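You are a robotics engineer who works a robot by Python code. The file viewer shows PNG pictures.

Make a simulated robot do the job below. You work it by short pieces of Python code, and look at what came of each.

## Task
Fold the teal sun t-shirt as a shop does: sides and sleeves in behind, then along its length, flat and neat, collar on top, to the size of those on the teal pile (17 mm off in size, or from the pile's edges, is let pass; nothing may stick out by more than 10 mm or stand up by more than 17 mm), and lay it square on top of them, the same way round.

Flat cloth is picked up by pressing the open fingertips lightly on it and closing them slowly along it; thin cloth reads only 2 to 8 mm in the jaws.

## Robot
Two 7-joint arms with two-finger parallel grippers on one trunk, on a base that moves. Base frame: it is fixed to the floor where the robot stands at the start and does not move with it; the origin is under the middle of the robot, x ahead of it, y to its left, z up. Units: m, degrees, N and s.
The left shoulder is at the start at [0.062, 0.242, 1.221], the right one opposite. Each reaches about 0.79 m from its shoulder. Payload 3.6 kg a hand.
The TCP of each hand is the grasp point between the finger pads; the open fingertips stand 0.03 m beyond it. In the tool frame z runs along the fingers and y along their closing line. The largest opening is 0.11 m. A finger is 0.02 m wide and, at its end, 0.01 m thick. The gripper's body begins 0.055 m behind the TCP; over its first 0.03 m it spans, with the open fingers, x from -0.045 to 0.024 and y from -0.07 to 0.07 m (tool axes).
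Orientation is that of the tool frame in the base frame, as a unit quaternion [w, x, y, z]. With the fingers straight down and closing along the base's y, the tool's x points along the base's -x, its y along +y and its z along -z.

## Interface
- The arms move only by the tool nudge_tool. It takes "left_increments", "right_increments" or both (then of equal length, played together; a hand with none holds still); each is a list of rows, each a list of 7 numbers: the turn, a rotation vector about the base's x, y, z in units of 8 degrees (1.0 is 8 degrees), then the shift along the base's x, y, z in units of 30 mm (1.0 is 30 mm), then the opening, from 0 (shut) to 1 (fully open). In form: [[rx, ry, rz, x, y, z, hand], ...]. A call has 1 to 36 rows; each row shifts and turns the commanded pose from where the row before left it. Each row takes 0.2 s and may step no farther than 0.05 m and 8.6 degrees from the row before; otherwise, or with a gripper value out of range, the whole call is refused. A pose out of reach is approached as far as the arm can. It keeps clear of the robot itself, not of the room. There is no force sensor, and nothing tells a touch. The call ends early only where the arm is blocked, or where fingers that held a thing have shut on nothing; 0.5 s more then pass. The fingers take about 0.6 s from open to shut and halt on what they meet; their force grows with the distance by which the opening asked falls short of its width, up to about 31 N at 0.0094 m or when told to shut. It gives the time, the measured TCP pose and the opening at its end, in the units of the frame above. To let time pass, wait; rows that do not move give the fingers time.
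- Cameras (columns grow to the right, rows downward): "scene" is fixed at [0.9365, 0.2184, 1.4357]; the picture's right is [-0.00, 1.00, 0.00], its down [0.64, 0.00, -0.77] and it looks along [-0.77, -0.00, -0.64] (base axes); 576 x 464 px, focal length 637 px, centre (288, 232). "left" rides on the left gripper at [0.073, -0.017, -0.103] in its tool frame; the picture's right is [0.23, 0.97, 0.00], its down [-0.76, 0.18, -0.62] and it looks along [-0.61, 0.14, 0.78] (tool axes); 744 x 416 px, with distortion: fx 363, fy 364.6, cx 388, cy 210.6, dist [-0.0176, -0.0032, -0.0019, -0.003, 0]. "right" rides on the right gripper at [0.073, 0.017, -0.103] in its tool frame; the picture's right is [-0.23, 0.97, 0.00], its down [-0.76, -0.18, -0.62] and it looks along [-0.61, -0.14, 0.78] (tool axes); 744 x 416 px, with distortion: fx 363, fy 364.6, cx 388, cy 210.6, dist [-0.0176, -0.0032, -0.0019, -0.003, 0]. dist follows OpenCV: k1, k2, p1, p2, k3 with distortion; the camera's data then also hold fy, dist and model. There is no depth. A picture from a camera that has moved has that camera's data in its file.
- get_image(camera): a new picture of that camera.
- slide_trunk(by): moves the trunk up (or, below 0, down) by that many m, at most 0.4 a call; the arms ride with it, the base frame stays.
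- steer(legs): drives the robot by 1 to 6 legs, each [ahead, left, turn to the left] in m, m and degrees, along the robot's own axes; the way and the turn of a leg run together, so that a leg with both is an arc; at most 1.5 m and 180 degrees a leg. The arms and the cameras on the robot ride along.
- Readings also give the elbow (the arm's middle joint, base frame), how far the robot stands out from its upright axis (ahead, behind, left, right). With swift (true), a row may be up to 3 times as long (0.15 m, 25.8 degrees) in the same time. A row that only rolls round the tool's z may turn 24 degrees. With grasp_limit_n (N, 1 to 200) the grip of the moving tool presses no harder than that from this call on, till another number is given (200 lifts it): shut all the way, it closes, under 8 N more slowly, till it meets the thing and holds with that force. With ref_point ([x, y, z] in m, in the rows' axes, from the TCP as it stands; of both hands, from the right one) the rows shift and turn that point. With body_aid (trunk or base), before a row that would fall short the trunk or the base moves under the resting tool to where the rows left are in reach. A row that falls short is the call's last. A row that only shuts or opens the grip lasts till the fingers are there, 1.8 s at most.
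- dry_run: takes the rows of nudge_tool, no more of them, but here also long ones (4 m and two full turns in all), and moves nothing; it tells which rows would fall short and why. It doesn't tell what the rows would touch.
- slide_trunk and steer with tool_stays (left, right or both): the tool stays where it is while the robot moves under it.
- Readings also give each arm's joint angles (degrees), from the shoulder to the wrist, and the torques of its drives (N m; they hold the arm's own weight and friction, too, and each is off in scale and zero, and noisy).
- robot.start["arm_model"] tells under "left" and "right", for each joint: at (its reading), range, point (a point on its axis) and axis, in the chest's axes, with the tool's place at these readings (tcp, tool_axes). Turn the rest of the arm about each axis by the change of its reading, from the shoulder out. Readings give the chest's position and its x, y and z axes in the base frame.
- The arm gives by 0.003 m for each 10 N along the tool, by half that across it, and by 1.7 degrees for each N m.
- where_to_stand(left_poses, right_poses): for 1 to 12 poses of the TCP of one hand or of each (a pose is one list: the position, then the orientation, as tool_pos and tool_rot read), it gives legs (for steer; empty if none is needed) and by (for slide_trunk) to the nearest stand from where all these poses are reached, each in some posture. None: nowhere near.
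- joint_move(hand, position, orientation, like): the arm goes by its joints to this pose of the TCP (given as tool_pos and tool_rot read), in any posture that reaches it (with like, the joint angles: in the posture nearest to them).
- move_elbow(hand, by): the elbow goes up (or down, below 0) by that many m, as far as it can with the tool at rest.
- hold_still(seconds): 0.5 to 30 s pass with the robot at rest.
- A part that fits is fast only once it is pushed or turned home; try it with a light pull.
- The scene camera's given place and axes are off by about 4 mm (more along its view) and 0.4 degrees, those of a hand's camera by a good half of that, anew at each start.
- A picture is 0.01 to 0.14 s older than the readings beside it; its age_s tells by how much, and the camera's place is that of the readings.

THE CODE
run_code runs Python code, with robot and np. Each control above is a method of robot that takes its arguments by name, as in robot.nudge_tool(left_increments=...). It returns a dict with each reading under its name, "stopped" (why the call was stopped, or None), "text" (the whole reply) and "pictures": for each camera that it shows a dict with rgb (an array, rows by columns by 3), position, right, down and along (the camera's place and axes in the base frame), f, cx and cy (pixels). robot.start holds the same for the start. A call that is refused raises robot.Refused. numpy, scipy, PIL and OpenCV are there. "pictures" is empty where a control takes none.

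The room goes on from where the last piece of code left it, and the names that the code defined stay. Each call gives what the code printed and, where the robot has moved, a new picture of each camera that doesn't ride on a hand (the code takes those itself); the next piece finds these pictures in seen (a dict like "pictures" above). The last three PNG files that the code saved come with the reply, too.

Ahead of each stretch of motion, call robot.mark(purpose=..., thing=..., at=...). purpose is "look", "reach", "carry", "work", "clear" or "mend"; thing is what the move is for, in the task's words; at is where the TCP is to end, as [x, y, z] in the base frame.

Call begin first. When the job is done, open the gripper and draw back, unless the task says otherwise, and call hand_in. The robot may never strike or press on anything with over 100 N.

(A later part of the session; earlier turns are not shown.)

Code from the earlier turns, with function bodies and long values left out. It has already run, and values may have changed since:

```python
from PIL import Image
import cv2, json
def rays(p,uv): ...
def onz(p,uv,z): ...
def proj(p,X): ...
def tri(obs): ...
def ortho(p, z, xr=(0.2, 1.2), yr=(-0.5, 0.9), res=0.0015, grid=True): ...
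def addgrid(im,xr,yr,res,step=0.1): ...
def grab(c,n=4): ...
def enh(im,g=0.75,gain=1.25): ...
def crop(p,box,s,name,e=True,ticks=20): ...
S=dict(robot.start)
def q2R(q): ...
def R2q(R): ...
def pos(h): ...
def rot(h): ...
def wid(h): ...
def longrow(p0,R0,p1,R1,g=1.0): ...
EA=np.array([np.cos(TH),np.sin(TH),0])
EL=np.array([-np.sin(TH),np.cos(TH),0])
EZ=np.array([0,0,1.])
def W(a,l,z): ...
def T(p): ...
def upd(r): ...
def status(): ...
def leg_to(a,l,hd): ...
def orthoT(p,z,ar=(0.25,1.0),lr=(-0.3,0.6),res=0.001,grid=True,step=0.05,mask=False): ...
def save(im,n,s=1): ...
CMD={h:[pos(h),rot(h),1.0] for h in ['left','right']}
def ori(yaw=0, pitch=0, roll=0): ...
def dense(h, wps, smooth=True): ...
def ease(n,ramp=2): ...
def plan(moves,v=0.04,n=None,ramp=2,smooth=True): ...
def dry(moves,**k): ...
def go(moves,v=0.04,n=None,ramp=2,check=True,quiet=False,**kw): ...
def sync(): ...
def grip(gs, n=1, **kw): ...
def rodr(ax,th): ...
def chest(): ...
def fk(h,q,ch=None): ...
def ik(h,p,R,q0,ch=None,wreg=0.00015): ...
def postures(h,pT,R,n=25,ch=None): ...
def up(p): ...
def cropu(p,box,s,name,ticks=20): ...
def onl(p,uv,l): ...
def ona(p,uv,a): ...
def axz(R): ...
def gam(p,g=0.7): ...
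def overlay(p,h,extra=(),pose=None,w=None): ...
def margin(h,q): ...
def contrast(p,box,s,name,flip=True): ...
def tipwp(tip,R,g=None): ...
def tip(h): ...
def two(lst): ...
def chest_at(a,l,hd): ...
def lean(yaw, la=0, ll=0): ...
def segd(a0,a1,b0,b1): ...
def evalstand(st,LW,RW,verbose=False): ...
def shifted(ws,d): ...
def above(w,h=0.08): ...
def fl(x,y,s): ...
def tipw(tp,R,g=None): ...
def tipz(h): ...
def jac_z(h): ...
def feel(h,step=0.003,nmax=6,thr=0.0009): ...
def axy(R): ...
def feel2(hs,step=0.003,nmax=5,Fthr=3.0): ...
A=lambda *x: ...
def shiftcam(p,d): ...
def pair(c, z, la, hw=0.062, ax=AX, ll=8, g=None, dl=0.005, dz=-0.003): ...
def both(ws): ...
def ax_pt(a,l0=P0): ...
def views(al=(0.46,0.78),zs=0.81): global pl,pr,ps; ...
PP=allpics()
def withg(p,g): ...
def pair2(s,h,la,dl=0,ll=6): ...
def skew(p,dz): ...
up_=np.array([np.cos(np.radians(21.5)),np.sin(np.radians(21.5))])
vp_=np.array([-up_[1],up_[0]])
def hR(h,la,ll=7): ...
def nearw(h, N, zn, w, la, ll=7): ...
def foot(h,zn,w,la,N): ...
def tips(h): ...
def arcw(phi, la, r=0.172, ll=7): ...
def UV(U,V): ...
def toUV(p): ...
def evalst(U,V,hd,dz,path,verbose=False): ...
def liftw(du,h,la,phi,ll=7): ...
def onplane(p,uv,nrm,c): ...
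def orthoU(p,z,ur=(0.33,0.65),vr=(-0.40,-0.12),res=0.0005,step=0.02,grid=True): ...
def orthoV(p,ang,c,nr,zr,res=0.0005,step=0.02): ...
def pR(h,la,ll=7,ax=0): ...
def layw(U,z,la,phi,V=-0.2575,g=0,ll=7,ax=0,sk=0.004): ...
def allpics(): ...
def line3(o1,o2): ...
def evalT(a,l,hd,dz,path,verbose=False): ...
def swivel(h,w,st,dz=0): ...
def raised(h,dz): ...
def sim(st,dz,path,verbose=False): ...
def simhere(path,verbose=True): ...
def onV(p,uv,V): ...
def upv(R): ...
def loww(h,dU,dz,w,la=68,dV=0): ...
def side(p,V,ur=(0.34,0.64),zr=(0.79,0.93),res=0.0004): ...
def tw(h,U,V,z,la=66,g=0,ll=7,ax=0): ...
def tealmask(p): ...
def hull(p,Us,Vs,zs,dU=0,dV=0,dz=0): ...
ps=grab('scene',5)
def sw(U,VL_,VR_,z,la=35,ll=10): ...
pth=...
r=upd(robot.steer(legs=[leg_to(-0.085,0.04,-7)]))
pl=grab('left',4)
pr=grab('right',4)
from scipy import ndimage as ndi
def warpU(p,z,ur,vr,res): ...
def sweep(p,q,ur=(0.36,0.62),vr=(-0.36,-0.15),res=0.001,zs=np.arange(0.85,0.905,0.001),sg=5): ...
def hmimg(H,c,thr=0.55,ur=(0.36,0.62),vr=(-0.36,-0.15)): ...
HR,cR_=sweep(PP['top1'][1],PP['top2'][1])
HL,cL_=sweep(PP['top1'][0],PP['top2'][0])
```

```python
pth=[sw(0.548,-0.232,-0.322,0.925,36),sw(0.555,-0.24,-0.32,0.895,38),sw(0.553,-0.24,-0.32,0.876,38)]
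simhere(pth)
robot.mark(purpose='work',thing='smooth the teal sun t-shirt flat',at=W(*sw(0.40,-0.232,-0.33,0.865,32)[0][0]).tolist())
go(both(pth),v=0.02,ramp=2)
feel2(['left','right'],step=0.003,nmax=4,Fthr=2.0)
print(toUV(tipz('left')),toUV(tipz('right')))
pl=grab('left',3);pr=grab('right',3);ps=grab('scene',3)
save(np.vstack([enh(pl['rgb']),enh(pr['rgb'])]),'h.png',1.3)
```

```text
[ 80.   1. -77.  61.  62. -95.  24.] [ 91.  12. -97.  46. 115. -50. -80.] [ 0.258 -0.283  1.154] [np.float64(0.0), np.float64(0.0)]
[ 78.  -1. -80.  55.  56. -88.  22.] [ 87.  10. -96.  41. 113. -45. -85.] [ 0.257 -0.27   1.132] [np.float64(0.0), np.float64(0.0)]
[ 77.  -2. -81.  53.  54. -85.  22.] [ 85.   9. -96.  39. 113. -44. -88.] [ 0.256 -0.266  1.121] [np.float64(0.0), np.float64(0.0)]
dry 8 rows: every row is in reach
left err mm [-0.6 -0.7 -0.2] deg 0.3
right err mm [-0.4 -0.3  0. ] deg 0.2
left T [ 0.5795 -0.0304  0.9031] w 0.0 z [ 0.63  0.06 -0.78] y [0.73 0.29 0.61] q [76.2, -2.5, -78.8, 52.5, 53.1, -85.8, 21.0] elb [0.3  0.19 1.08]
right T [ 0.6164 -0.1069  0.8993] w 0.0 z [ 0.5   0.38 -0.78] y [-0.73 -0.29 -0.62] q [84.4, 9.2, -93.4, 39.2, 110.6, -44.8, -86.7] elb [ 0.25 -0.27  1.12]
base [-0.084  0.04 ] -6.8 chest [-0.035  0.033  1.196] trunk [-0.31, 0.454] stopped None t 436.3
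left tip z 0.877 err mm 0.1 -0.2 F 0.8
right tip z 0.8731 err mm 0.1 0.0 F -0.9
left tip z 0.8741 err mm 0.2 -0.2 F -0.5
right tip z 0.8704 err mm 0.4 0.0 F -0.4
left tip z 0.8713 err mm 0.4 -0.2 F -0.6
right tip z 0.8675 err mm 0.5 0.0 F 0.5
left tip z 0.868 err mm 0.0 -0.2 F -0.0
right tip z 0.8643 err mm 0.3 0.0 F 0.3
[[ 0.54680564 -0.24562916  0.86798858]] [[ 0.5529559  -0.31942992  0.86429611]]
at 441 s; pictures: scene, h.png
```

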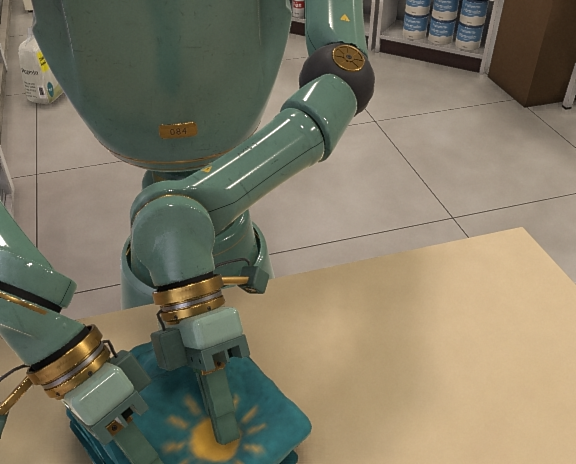

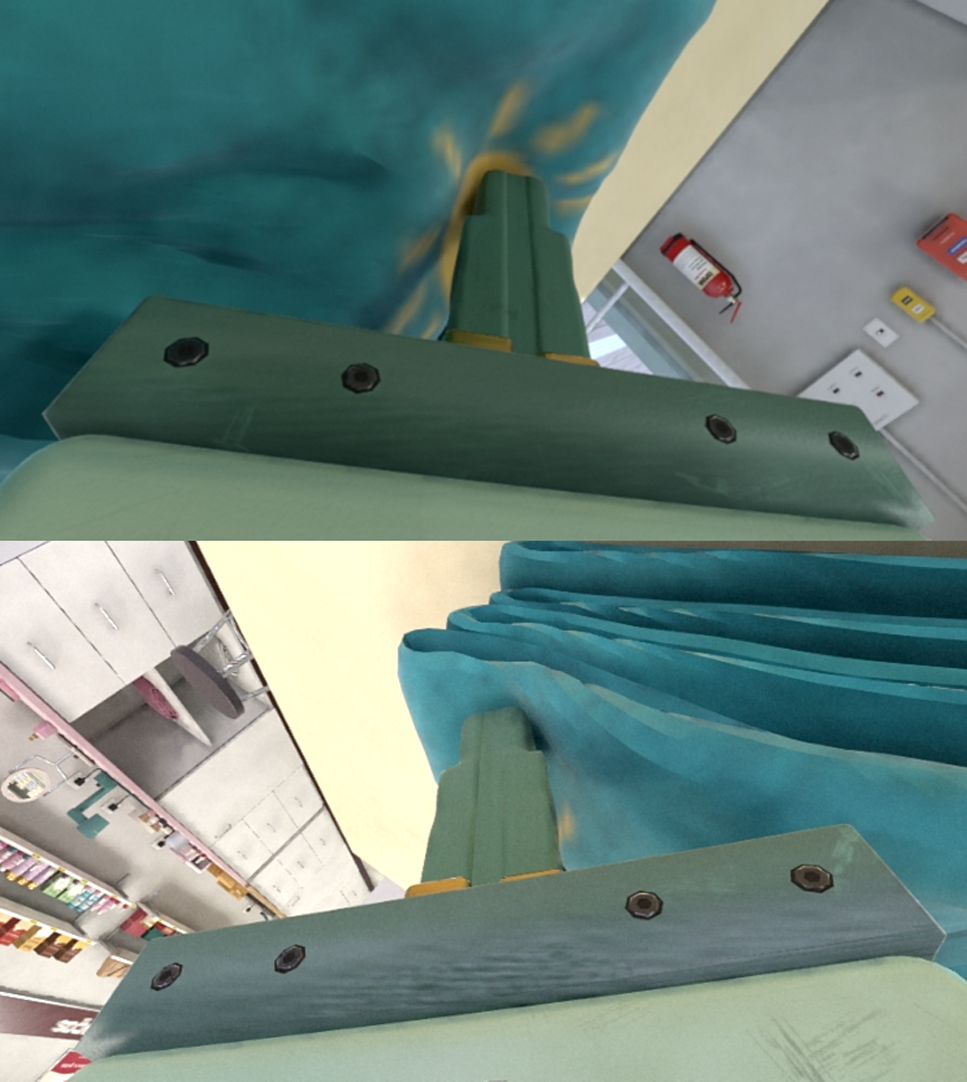

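```python
pth=[sw(0.52,-0.238,-0.321,0.8645,33),sw(0.485,-0.236,-0.322,0.8645,30)]
go(both(pth),v=0.012,ramp=1,quiet=True)
print(toUV(tipz('left')),toUV(tipz('right')))
pl=grab('left',3);pr=grab('right',3);ps=grab('scene',3)
save(np.vstack([enh(pl['rgb']),enh(pr['rgb'])]),'h.png',1.3);crop(ps,(40,270,330,464),4,'c.png')
```

```text
dry 7 rows: every row is in reach
[[ 0.47856843 -0.24099696  0.8689502 ]] [[ 0.48398303 -0.32214216  0.86482191]]
at 447 s; pictures: scene, h.png, c.png
```

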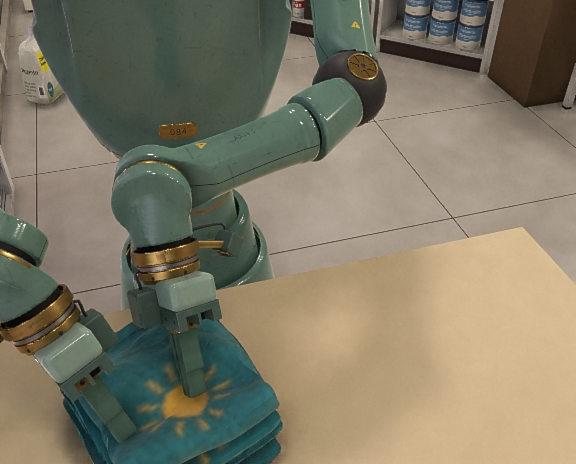

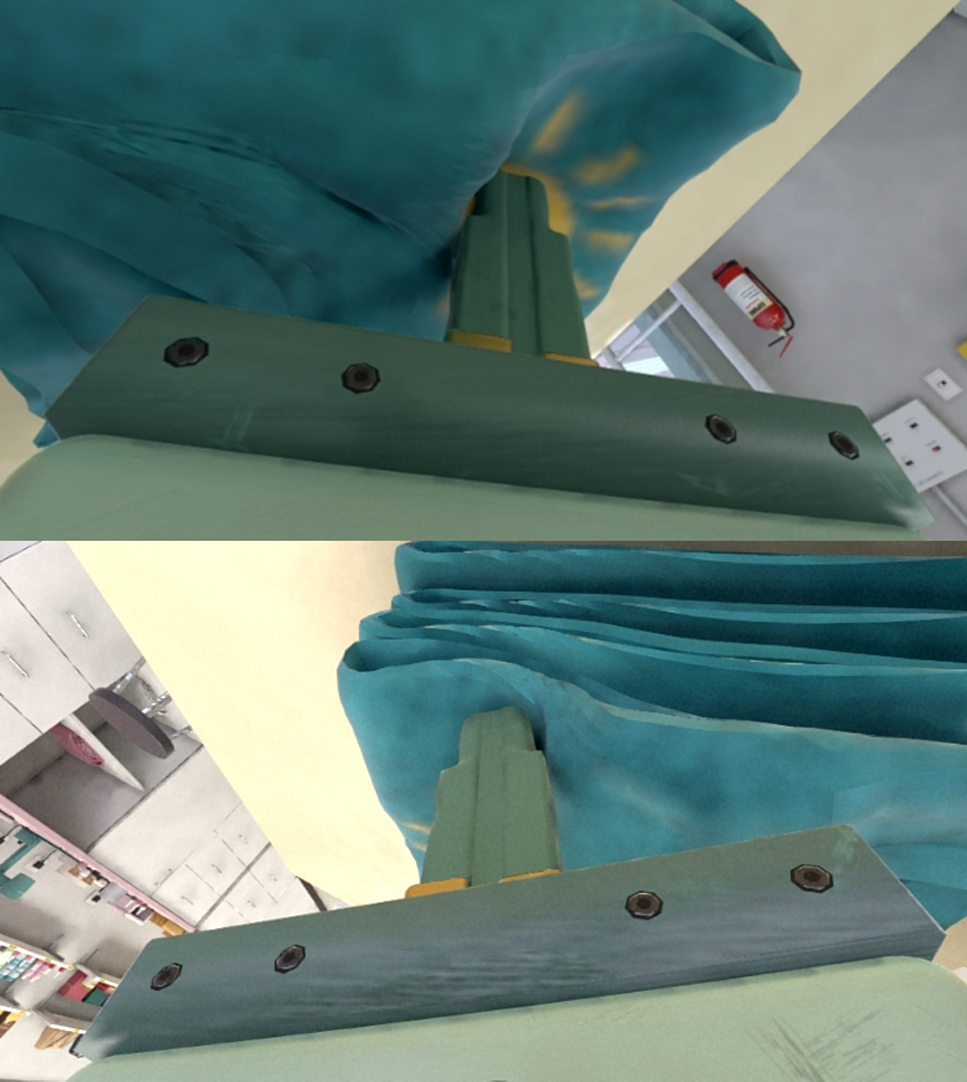

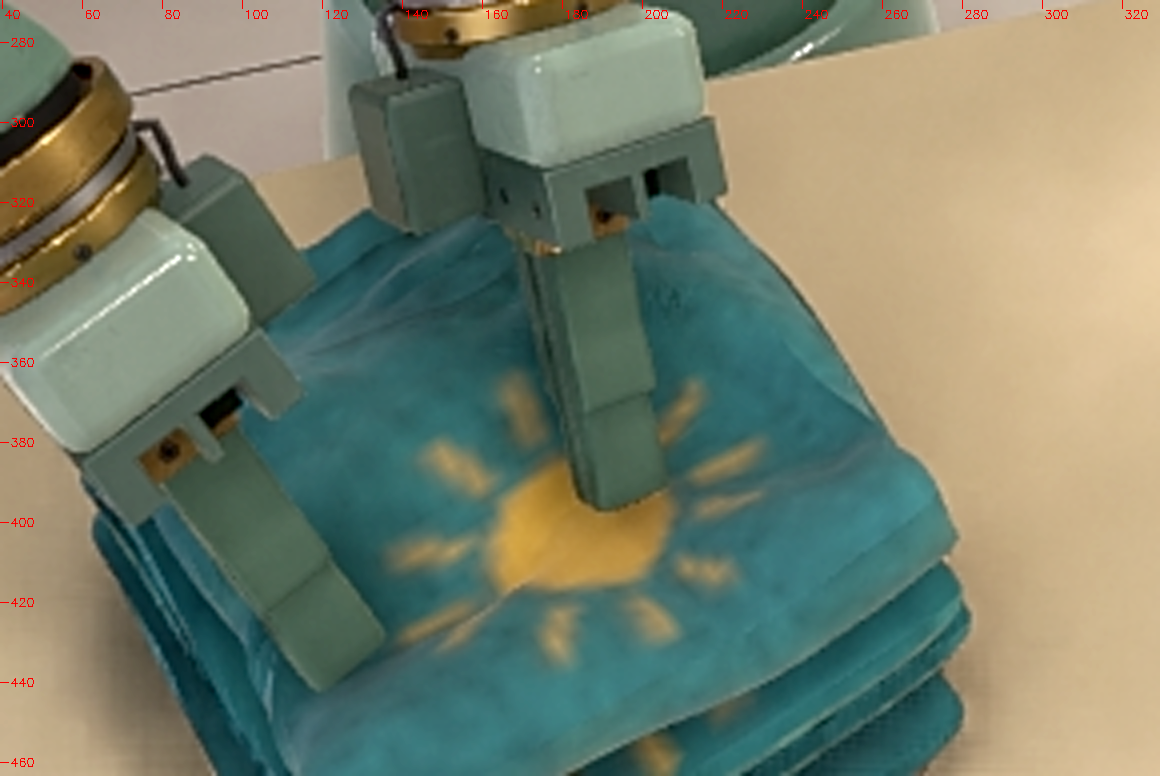

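```python
ps=grab('scene',6);PP['dragged']=(pl,pr,ps)
a=PP['scene_pile']['rgb'][290:464,40:330];b=PP['ironed'][2]['rgb'][290:464,40:330];c=ps['rgb'][290:464,40:330]
crop(PP['scene_pile'],(40,290,330,464),3,'a.png');crop(ps,(40,290,330,464),4,'c.png')
save(np.hstack([orthoU(PP['scene_pile'],0.83),orthoU(PP['ironed'][2],0.83),orthoU(ps,0.83)]),'o.png',1.0)
print(S['left_joint torques'],S['right_joint torques'])
```

```text
[20.34, -2.03, 4.69, 3.61, -0.26, -0.11, -0.15] [23.55, -0.48, 5.96, 0.0, 0.2, 0.27, -0.02]
at 451 s; pictures: a.png, c.png, o.png
```

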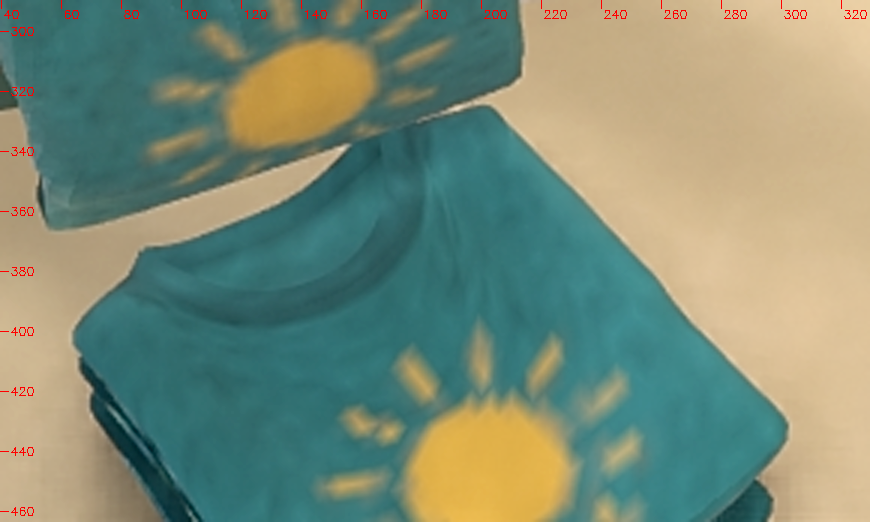

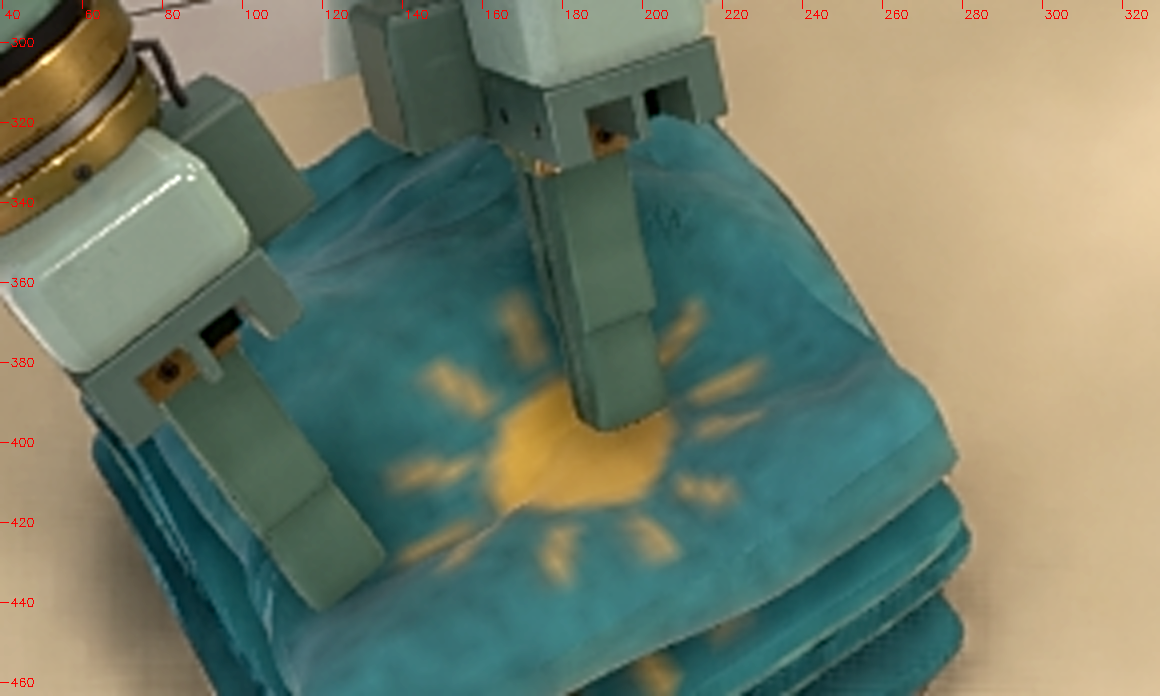

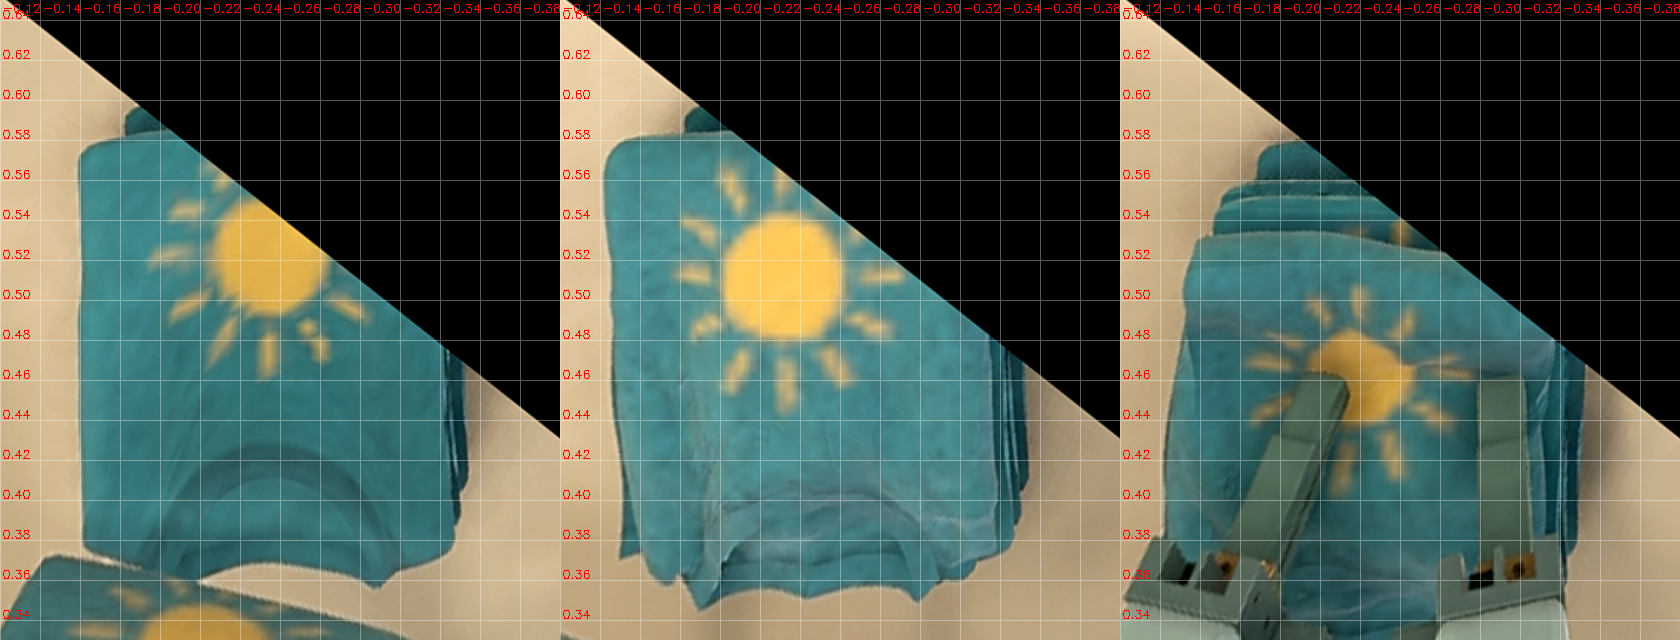

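```python
robot.mark(purpose='mend',thing='push the teal sun t-shirt and the pile back into place',at=W(*sw(0.535,-0.239,-0.32,0.8645,32)[0][0]).tolist())
go(both([sw(0.51,-0.237,-0.3215,0.8645,30)]),n=4,ramp=1,quiet=True)
print(toUV(tipz('left')),toUV(tipz('right')))
pl=grab('left',3);pr=grab('right',3);ps=grab('scene',4)
save(np.vstack([enh(pl['rgb']),enh(pr['rgb'])]),'h.png',1.3);crop(ps,(40,290,330,464),4,'c.png')
save(np.hstack([orthoU(PP['ironed'][2],0.83),orthoU(PP['dragged'][2],0.83),orthoU(ps,0.83)]),'o.png',1.0)
```

```text
dry 4 rows: every row is in reach
[[ 0.50372977 -0.24265737  0.8689502 ]] [[ 0.50909014 -0.3208357   0.86458387]]
at 454 s; pictures: scene, h.png, c.png, o.png
```

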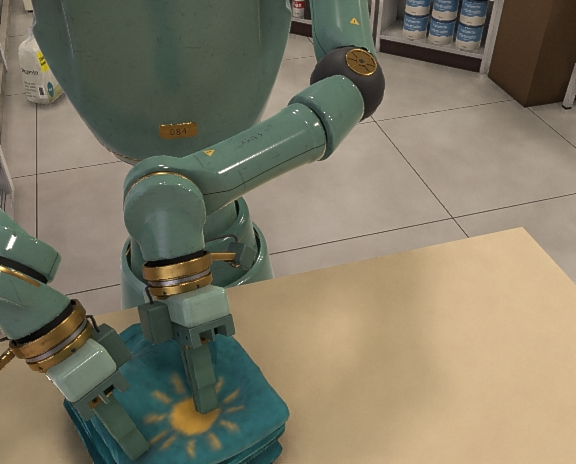

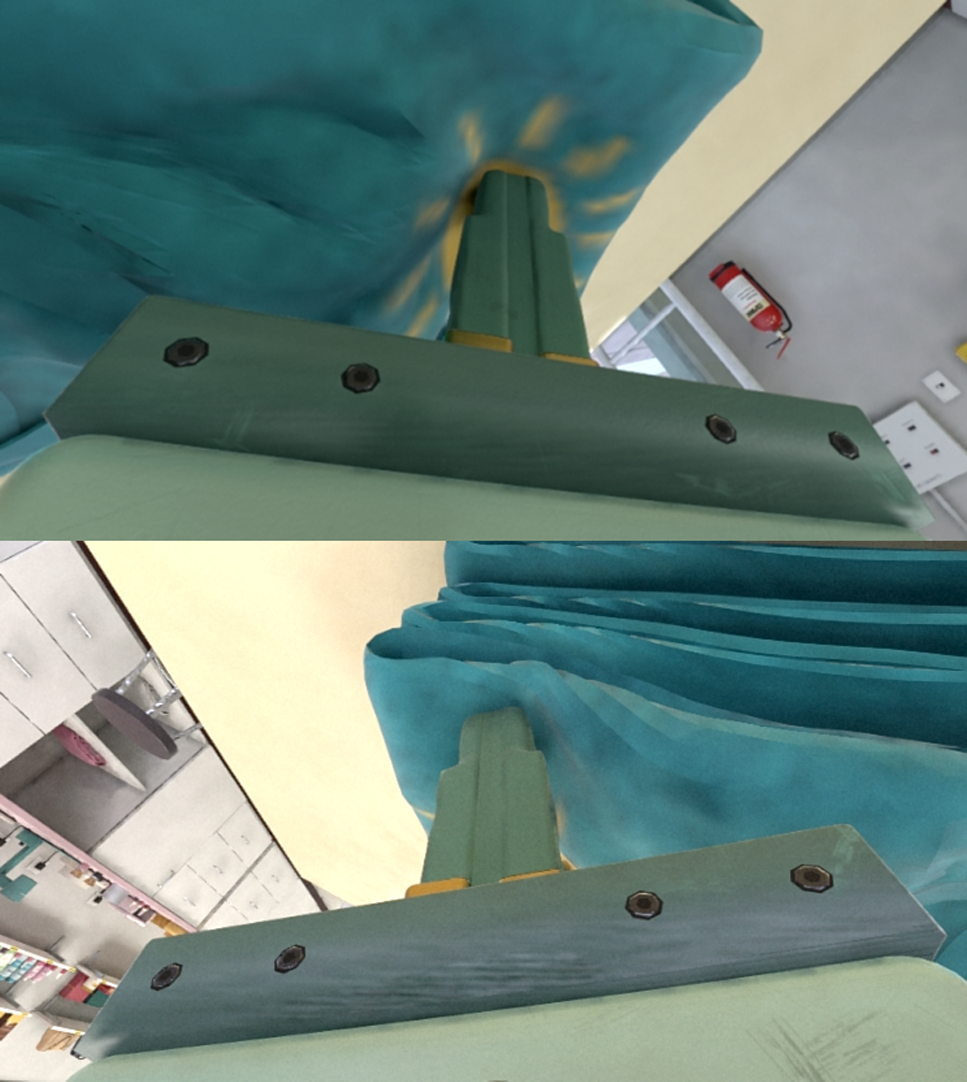

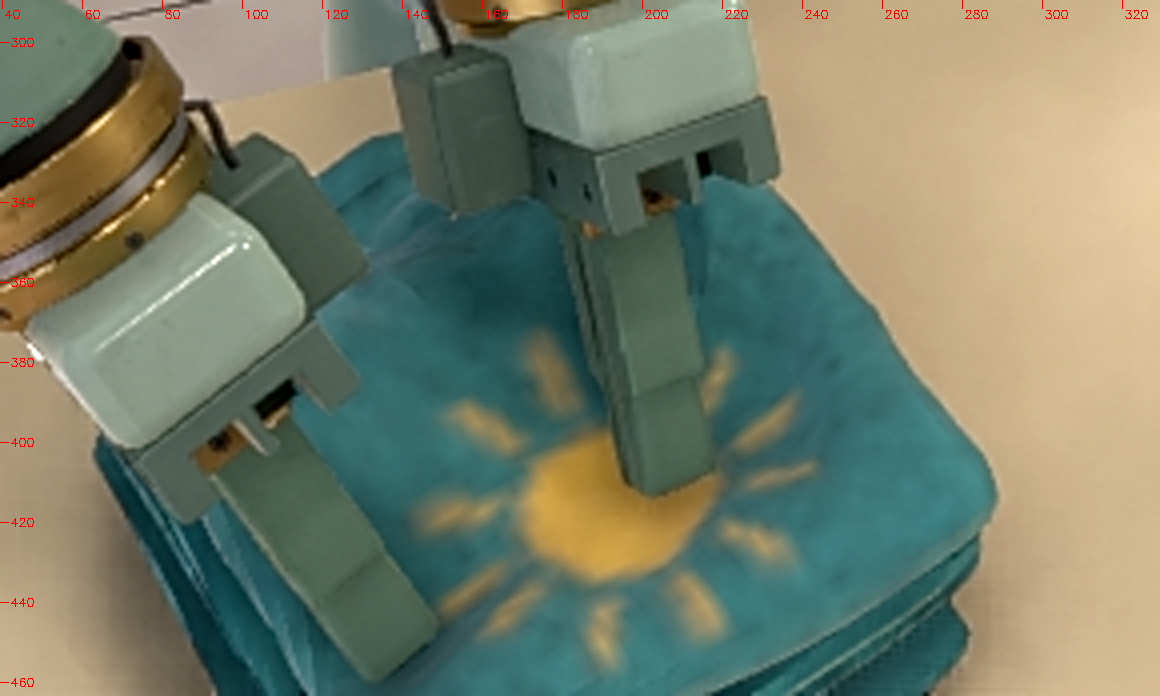

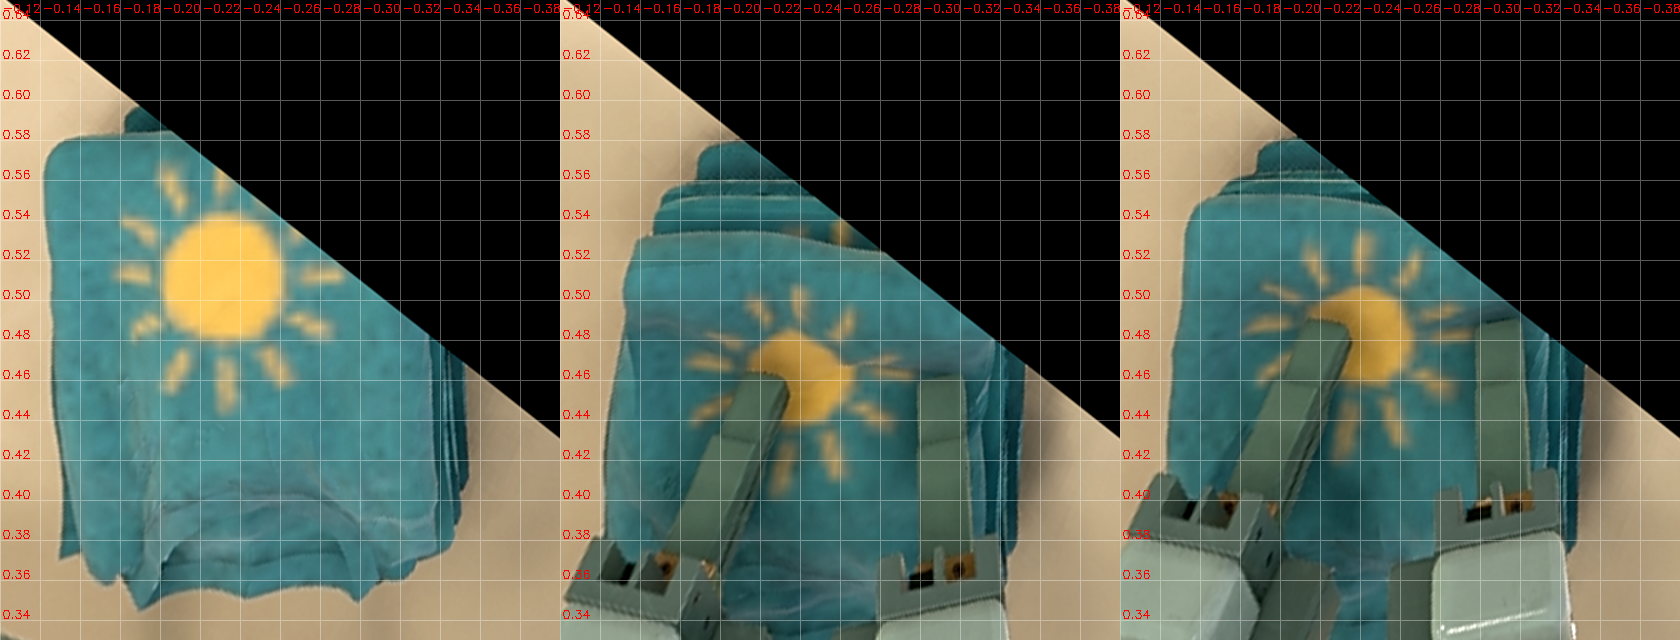

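```python
pth=[sw(0.511,-0.237,-0.3215,0.895,30),sw(0.495,-0.22,-0.32,0.945,30,ll=8),(tw('left',0.45,-0.197,0.99,28),tw('right',0.45,-0.318,0.986,28))]
simhere(pth)
robot.mark(purpose='clear',thing='teal sun t-shirt on the pile',at=W(*pth[-1][0][0]).tolist())
go(both(pth),v=0.02,ramp=3)
pl=grab('left',5);pr=grab('right',5);ps=grab('scene',5);PP['top3']=(pl,pr,ps)
save(np.vstack([enh(pl['rgb']),enh(pr['rgb'])]),'h.png',1.5);crop(ps,(30,270,330,464),4,'c.png')
save(np.hstack([orthoU(shiftcam(pl,(*UV(0.006,0.0055),-0.004)),0.872,(0.31,0.63)),orthoU(pr,0.872,(0.31,0.63)),orthoU(ps,0.872,(0.31,0.63))]),'o.png',1.0)
```

```text
[ 76.  -0. -75.  62.  64. -97.  25.] [ 90.  16. -99.  53. 113. -54. -73.] [ 0.25  -0.305  1.148] [np.float64(0.0), np.float64(0.0)]
[  80.    3.  -73.   72.   73. -111.   34.] [  98.   21. -102.   65.  110.  -56.  -62.] [ 0.244 -0.331  1.186] [np.float64(0.0), np.float64(0.0)]
[  85.    7.  -75.   86.   90. -125.   50.] [ 105.   29. -104.   81.  110.  -61.  -51.] [ 0.224 -0.369  1.223] [np.float64(0.0), np.float64(0.0)]
dry 11 rows: every row is in reach
left err mm [-0.4 -0.1  0.2] deg 0.2
right err mm [-0.1 -0.2  0. ] deg 0.3
left T [ 0.4761 -0.0202  1.0165] w 0.0 z [ 0.48  0.06 -0.87] y [0.82 0.32 0.47] q [81.5, 6.4, -70.7, 86.1, 88.3, -128.7, 49.9] elb [0.32 0.24 1.12]
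right T [ 0.5235 -0.1397  1.0123] w 0.0 z [ 0.39  0.29 -0.87] y [-0.82 -0.32 -0.47] q [106.2, 28.9, -106.1, 81.2, 110.5, -58.9, -52.1] elb [ 0.22 -0.37  1.23]
base [-0.084  0.04 ] -6.8 chest [-0.035  0.033  1.197] trunk [-0.31, 0.454] stopped None t 456.7
at 457 s; pictures: scene, h.png, c.png, o.png
```

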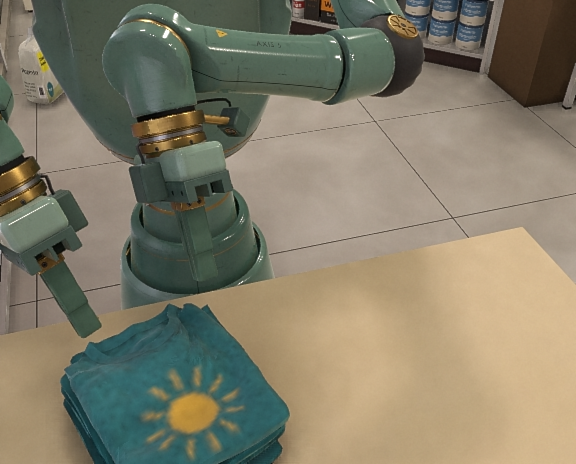

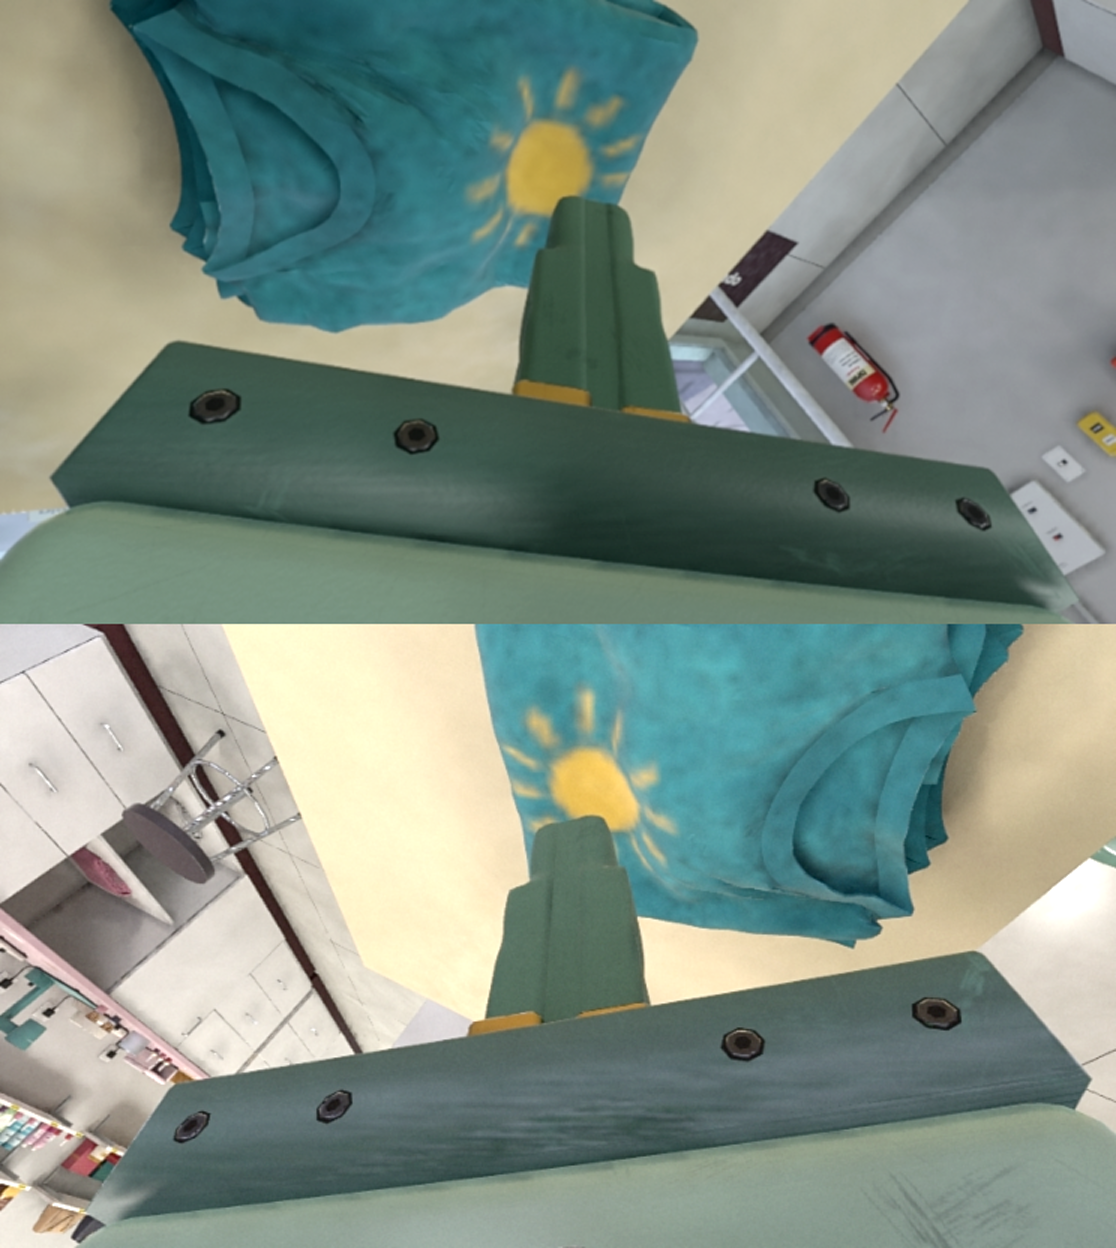

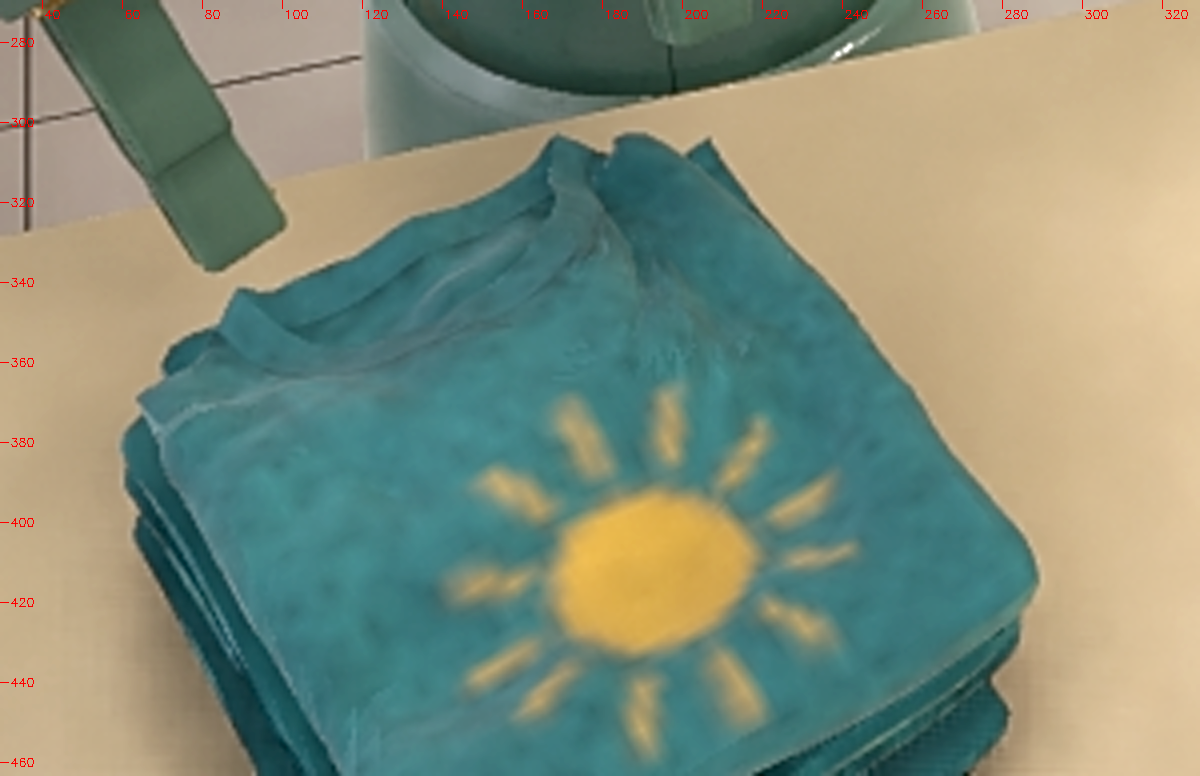

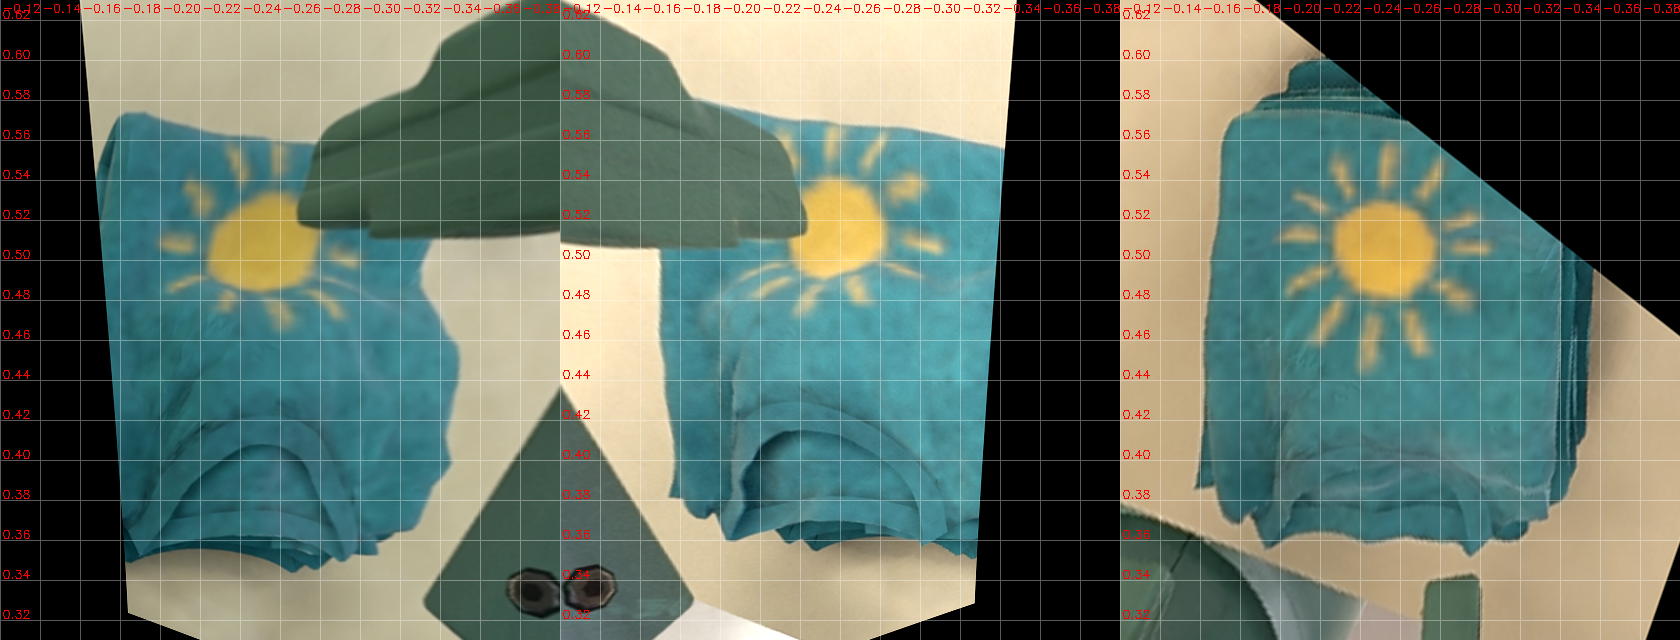

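```python
def grabf(c,n):
    acc=0
    for i in range(n):
        p=robot.get_image(camera=c)['pictures'][c];acc=acc+p['rgb'].astype(np.float32)
    p=dict(p);p['f32']=acc/n;p['rgb']=np.clip(acc/n+0.5,0,255).astype(np.uint8);return p
pl=grabf('left',10);pr=grabf('right',10);ps=grabf('scene',20);PP['top3']=(pl,pr,ps)
def hp(p,z,ur=(0.33,0.61),vr=(-0.37,-0.14),res=0.0005):
    a,m=warpU(p,z,ur,vr,res);m=m.astype(np.float32);G=lambda x,s:ndi.gaussian_filter(x*m,s)/(ndi.gaussian_filter(m,s)+1e-4)
    d=(G(a,1.5)-G(a,9))*m;d=np.clip(128+d/0.035*128,0,255).astype(np.uint8)
    return addgrid(np.dstack([d]*3),ur,vr,res,0.04)
save(np.hstack([hp(pl,0.884),hp(pr,0.88),hp(ps,0.88)]),'o.png',1.2)
crop(pl,(60,0,480,240),3,'a.png');crop(pr,(300,0,700,240),3,'b.png')
```

```text
at 457 s; pictures: o.png, a.png, b.png
```

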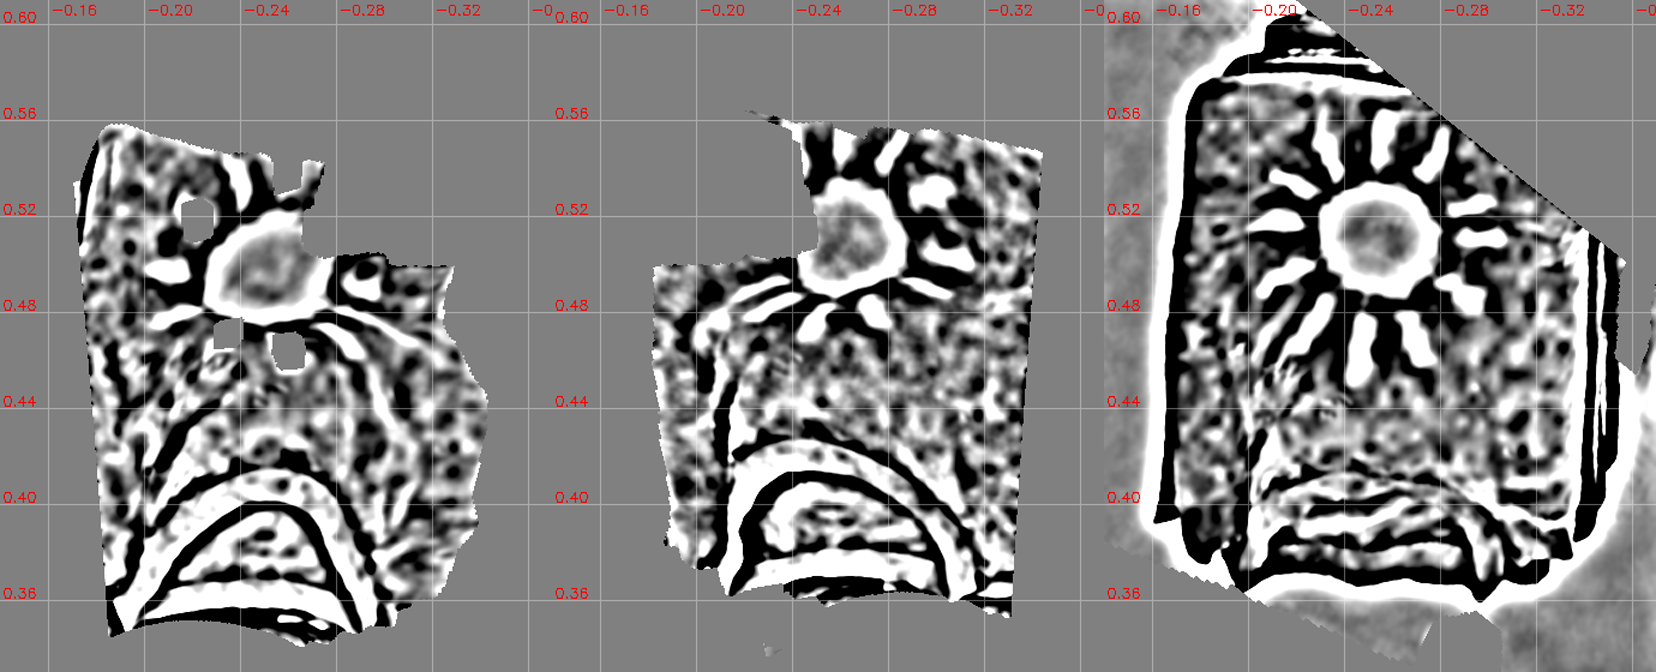

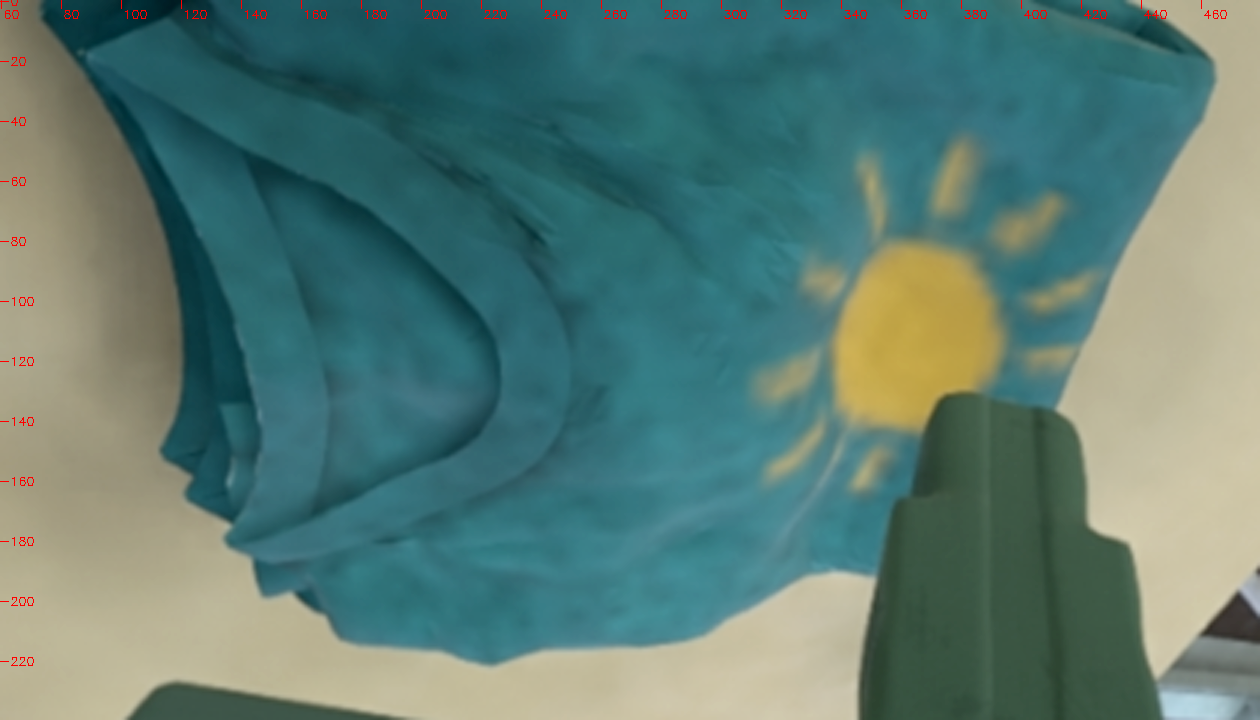

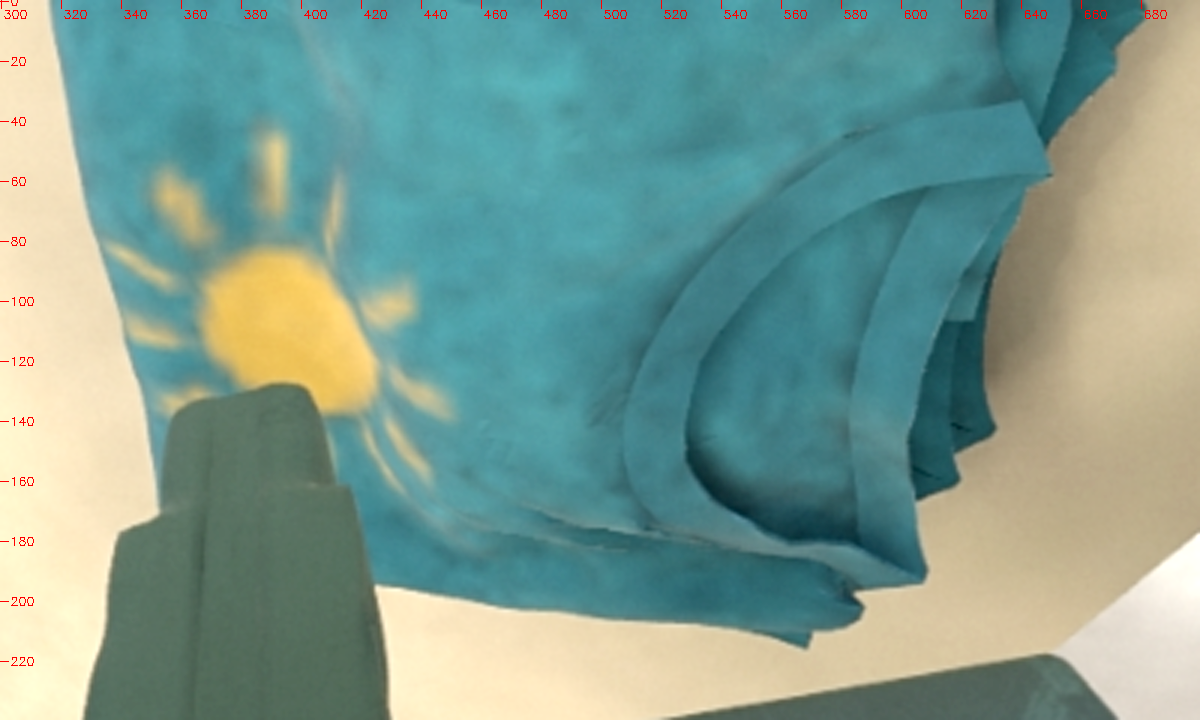

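```python
l1,r1,s1=PP['top1']
crop(l1,(120,0,300,230),4,'a.png');crop(r1,(480,0,640,220),4,'b.png')
im1=Image.open('a.png');im2=Image.open('b.png')
crop(pl,(50,0,230,230),4,'a.png');crop(pr,(550,0,710,220),4,'b.png')
im3=Image.open('a.png');im4=Image.open('b.png')
save(np.hstack([np.array(im1),np.array(im3)]),'a.png');save(np.hstack([np.array(im2),np.array(im4)]),'b.png')
crop(ps,(50,290,300,464),5,'c.png')
```

```text
Traceback (most recent call last):
  File "code219", line 6, in <module>
    save(np.hstack([np.array(im1),np.array(im3)]),'a.png');save(np.hstack([np.array(im2),np.array(im4)]),'b.png')
                    ~~~~~~~~^^^^^
OSError: broken data stream when reading image file
at 457 s; pictures: a.png, b.png
```

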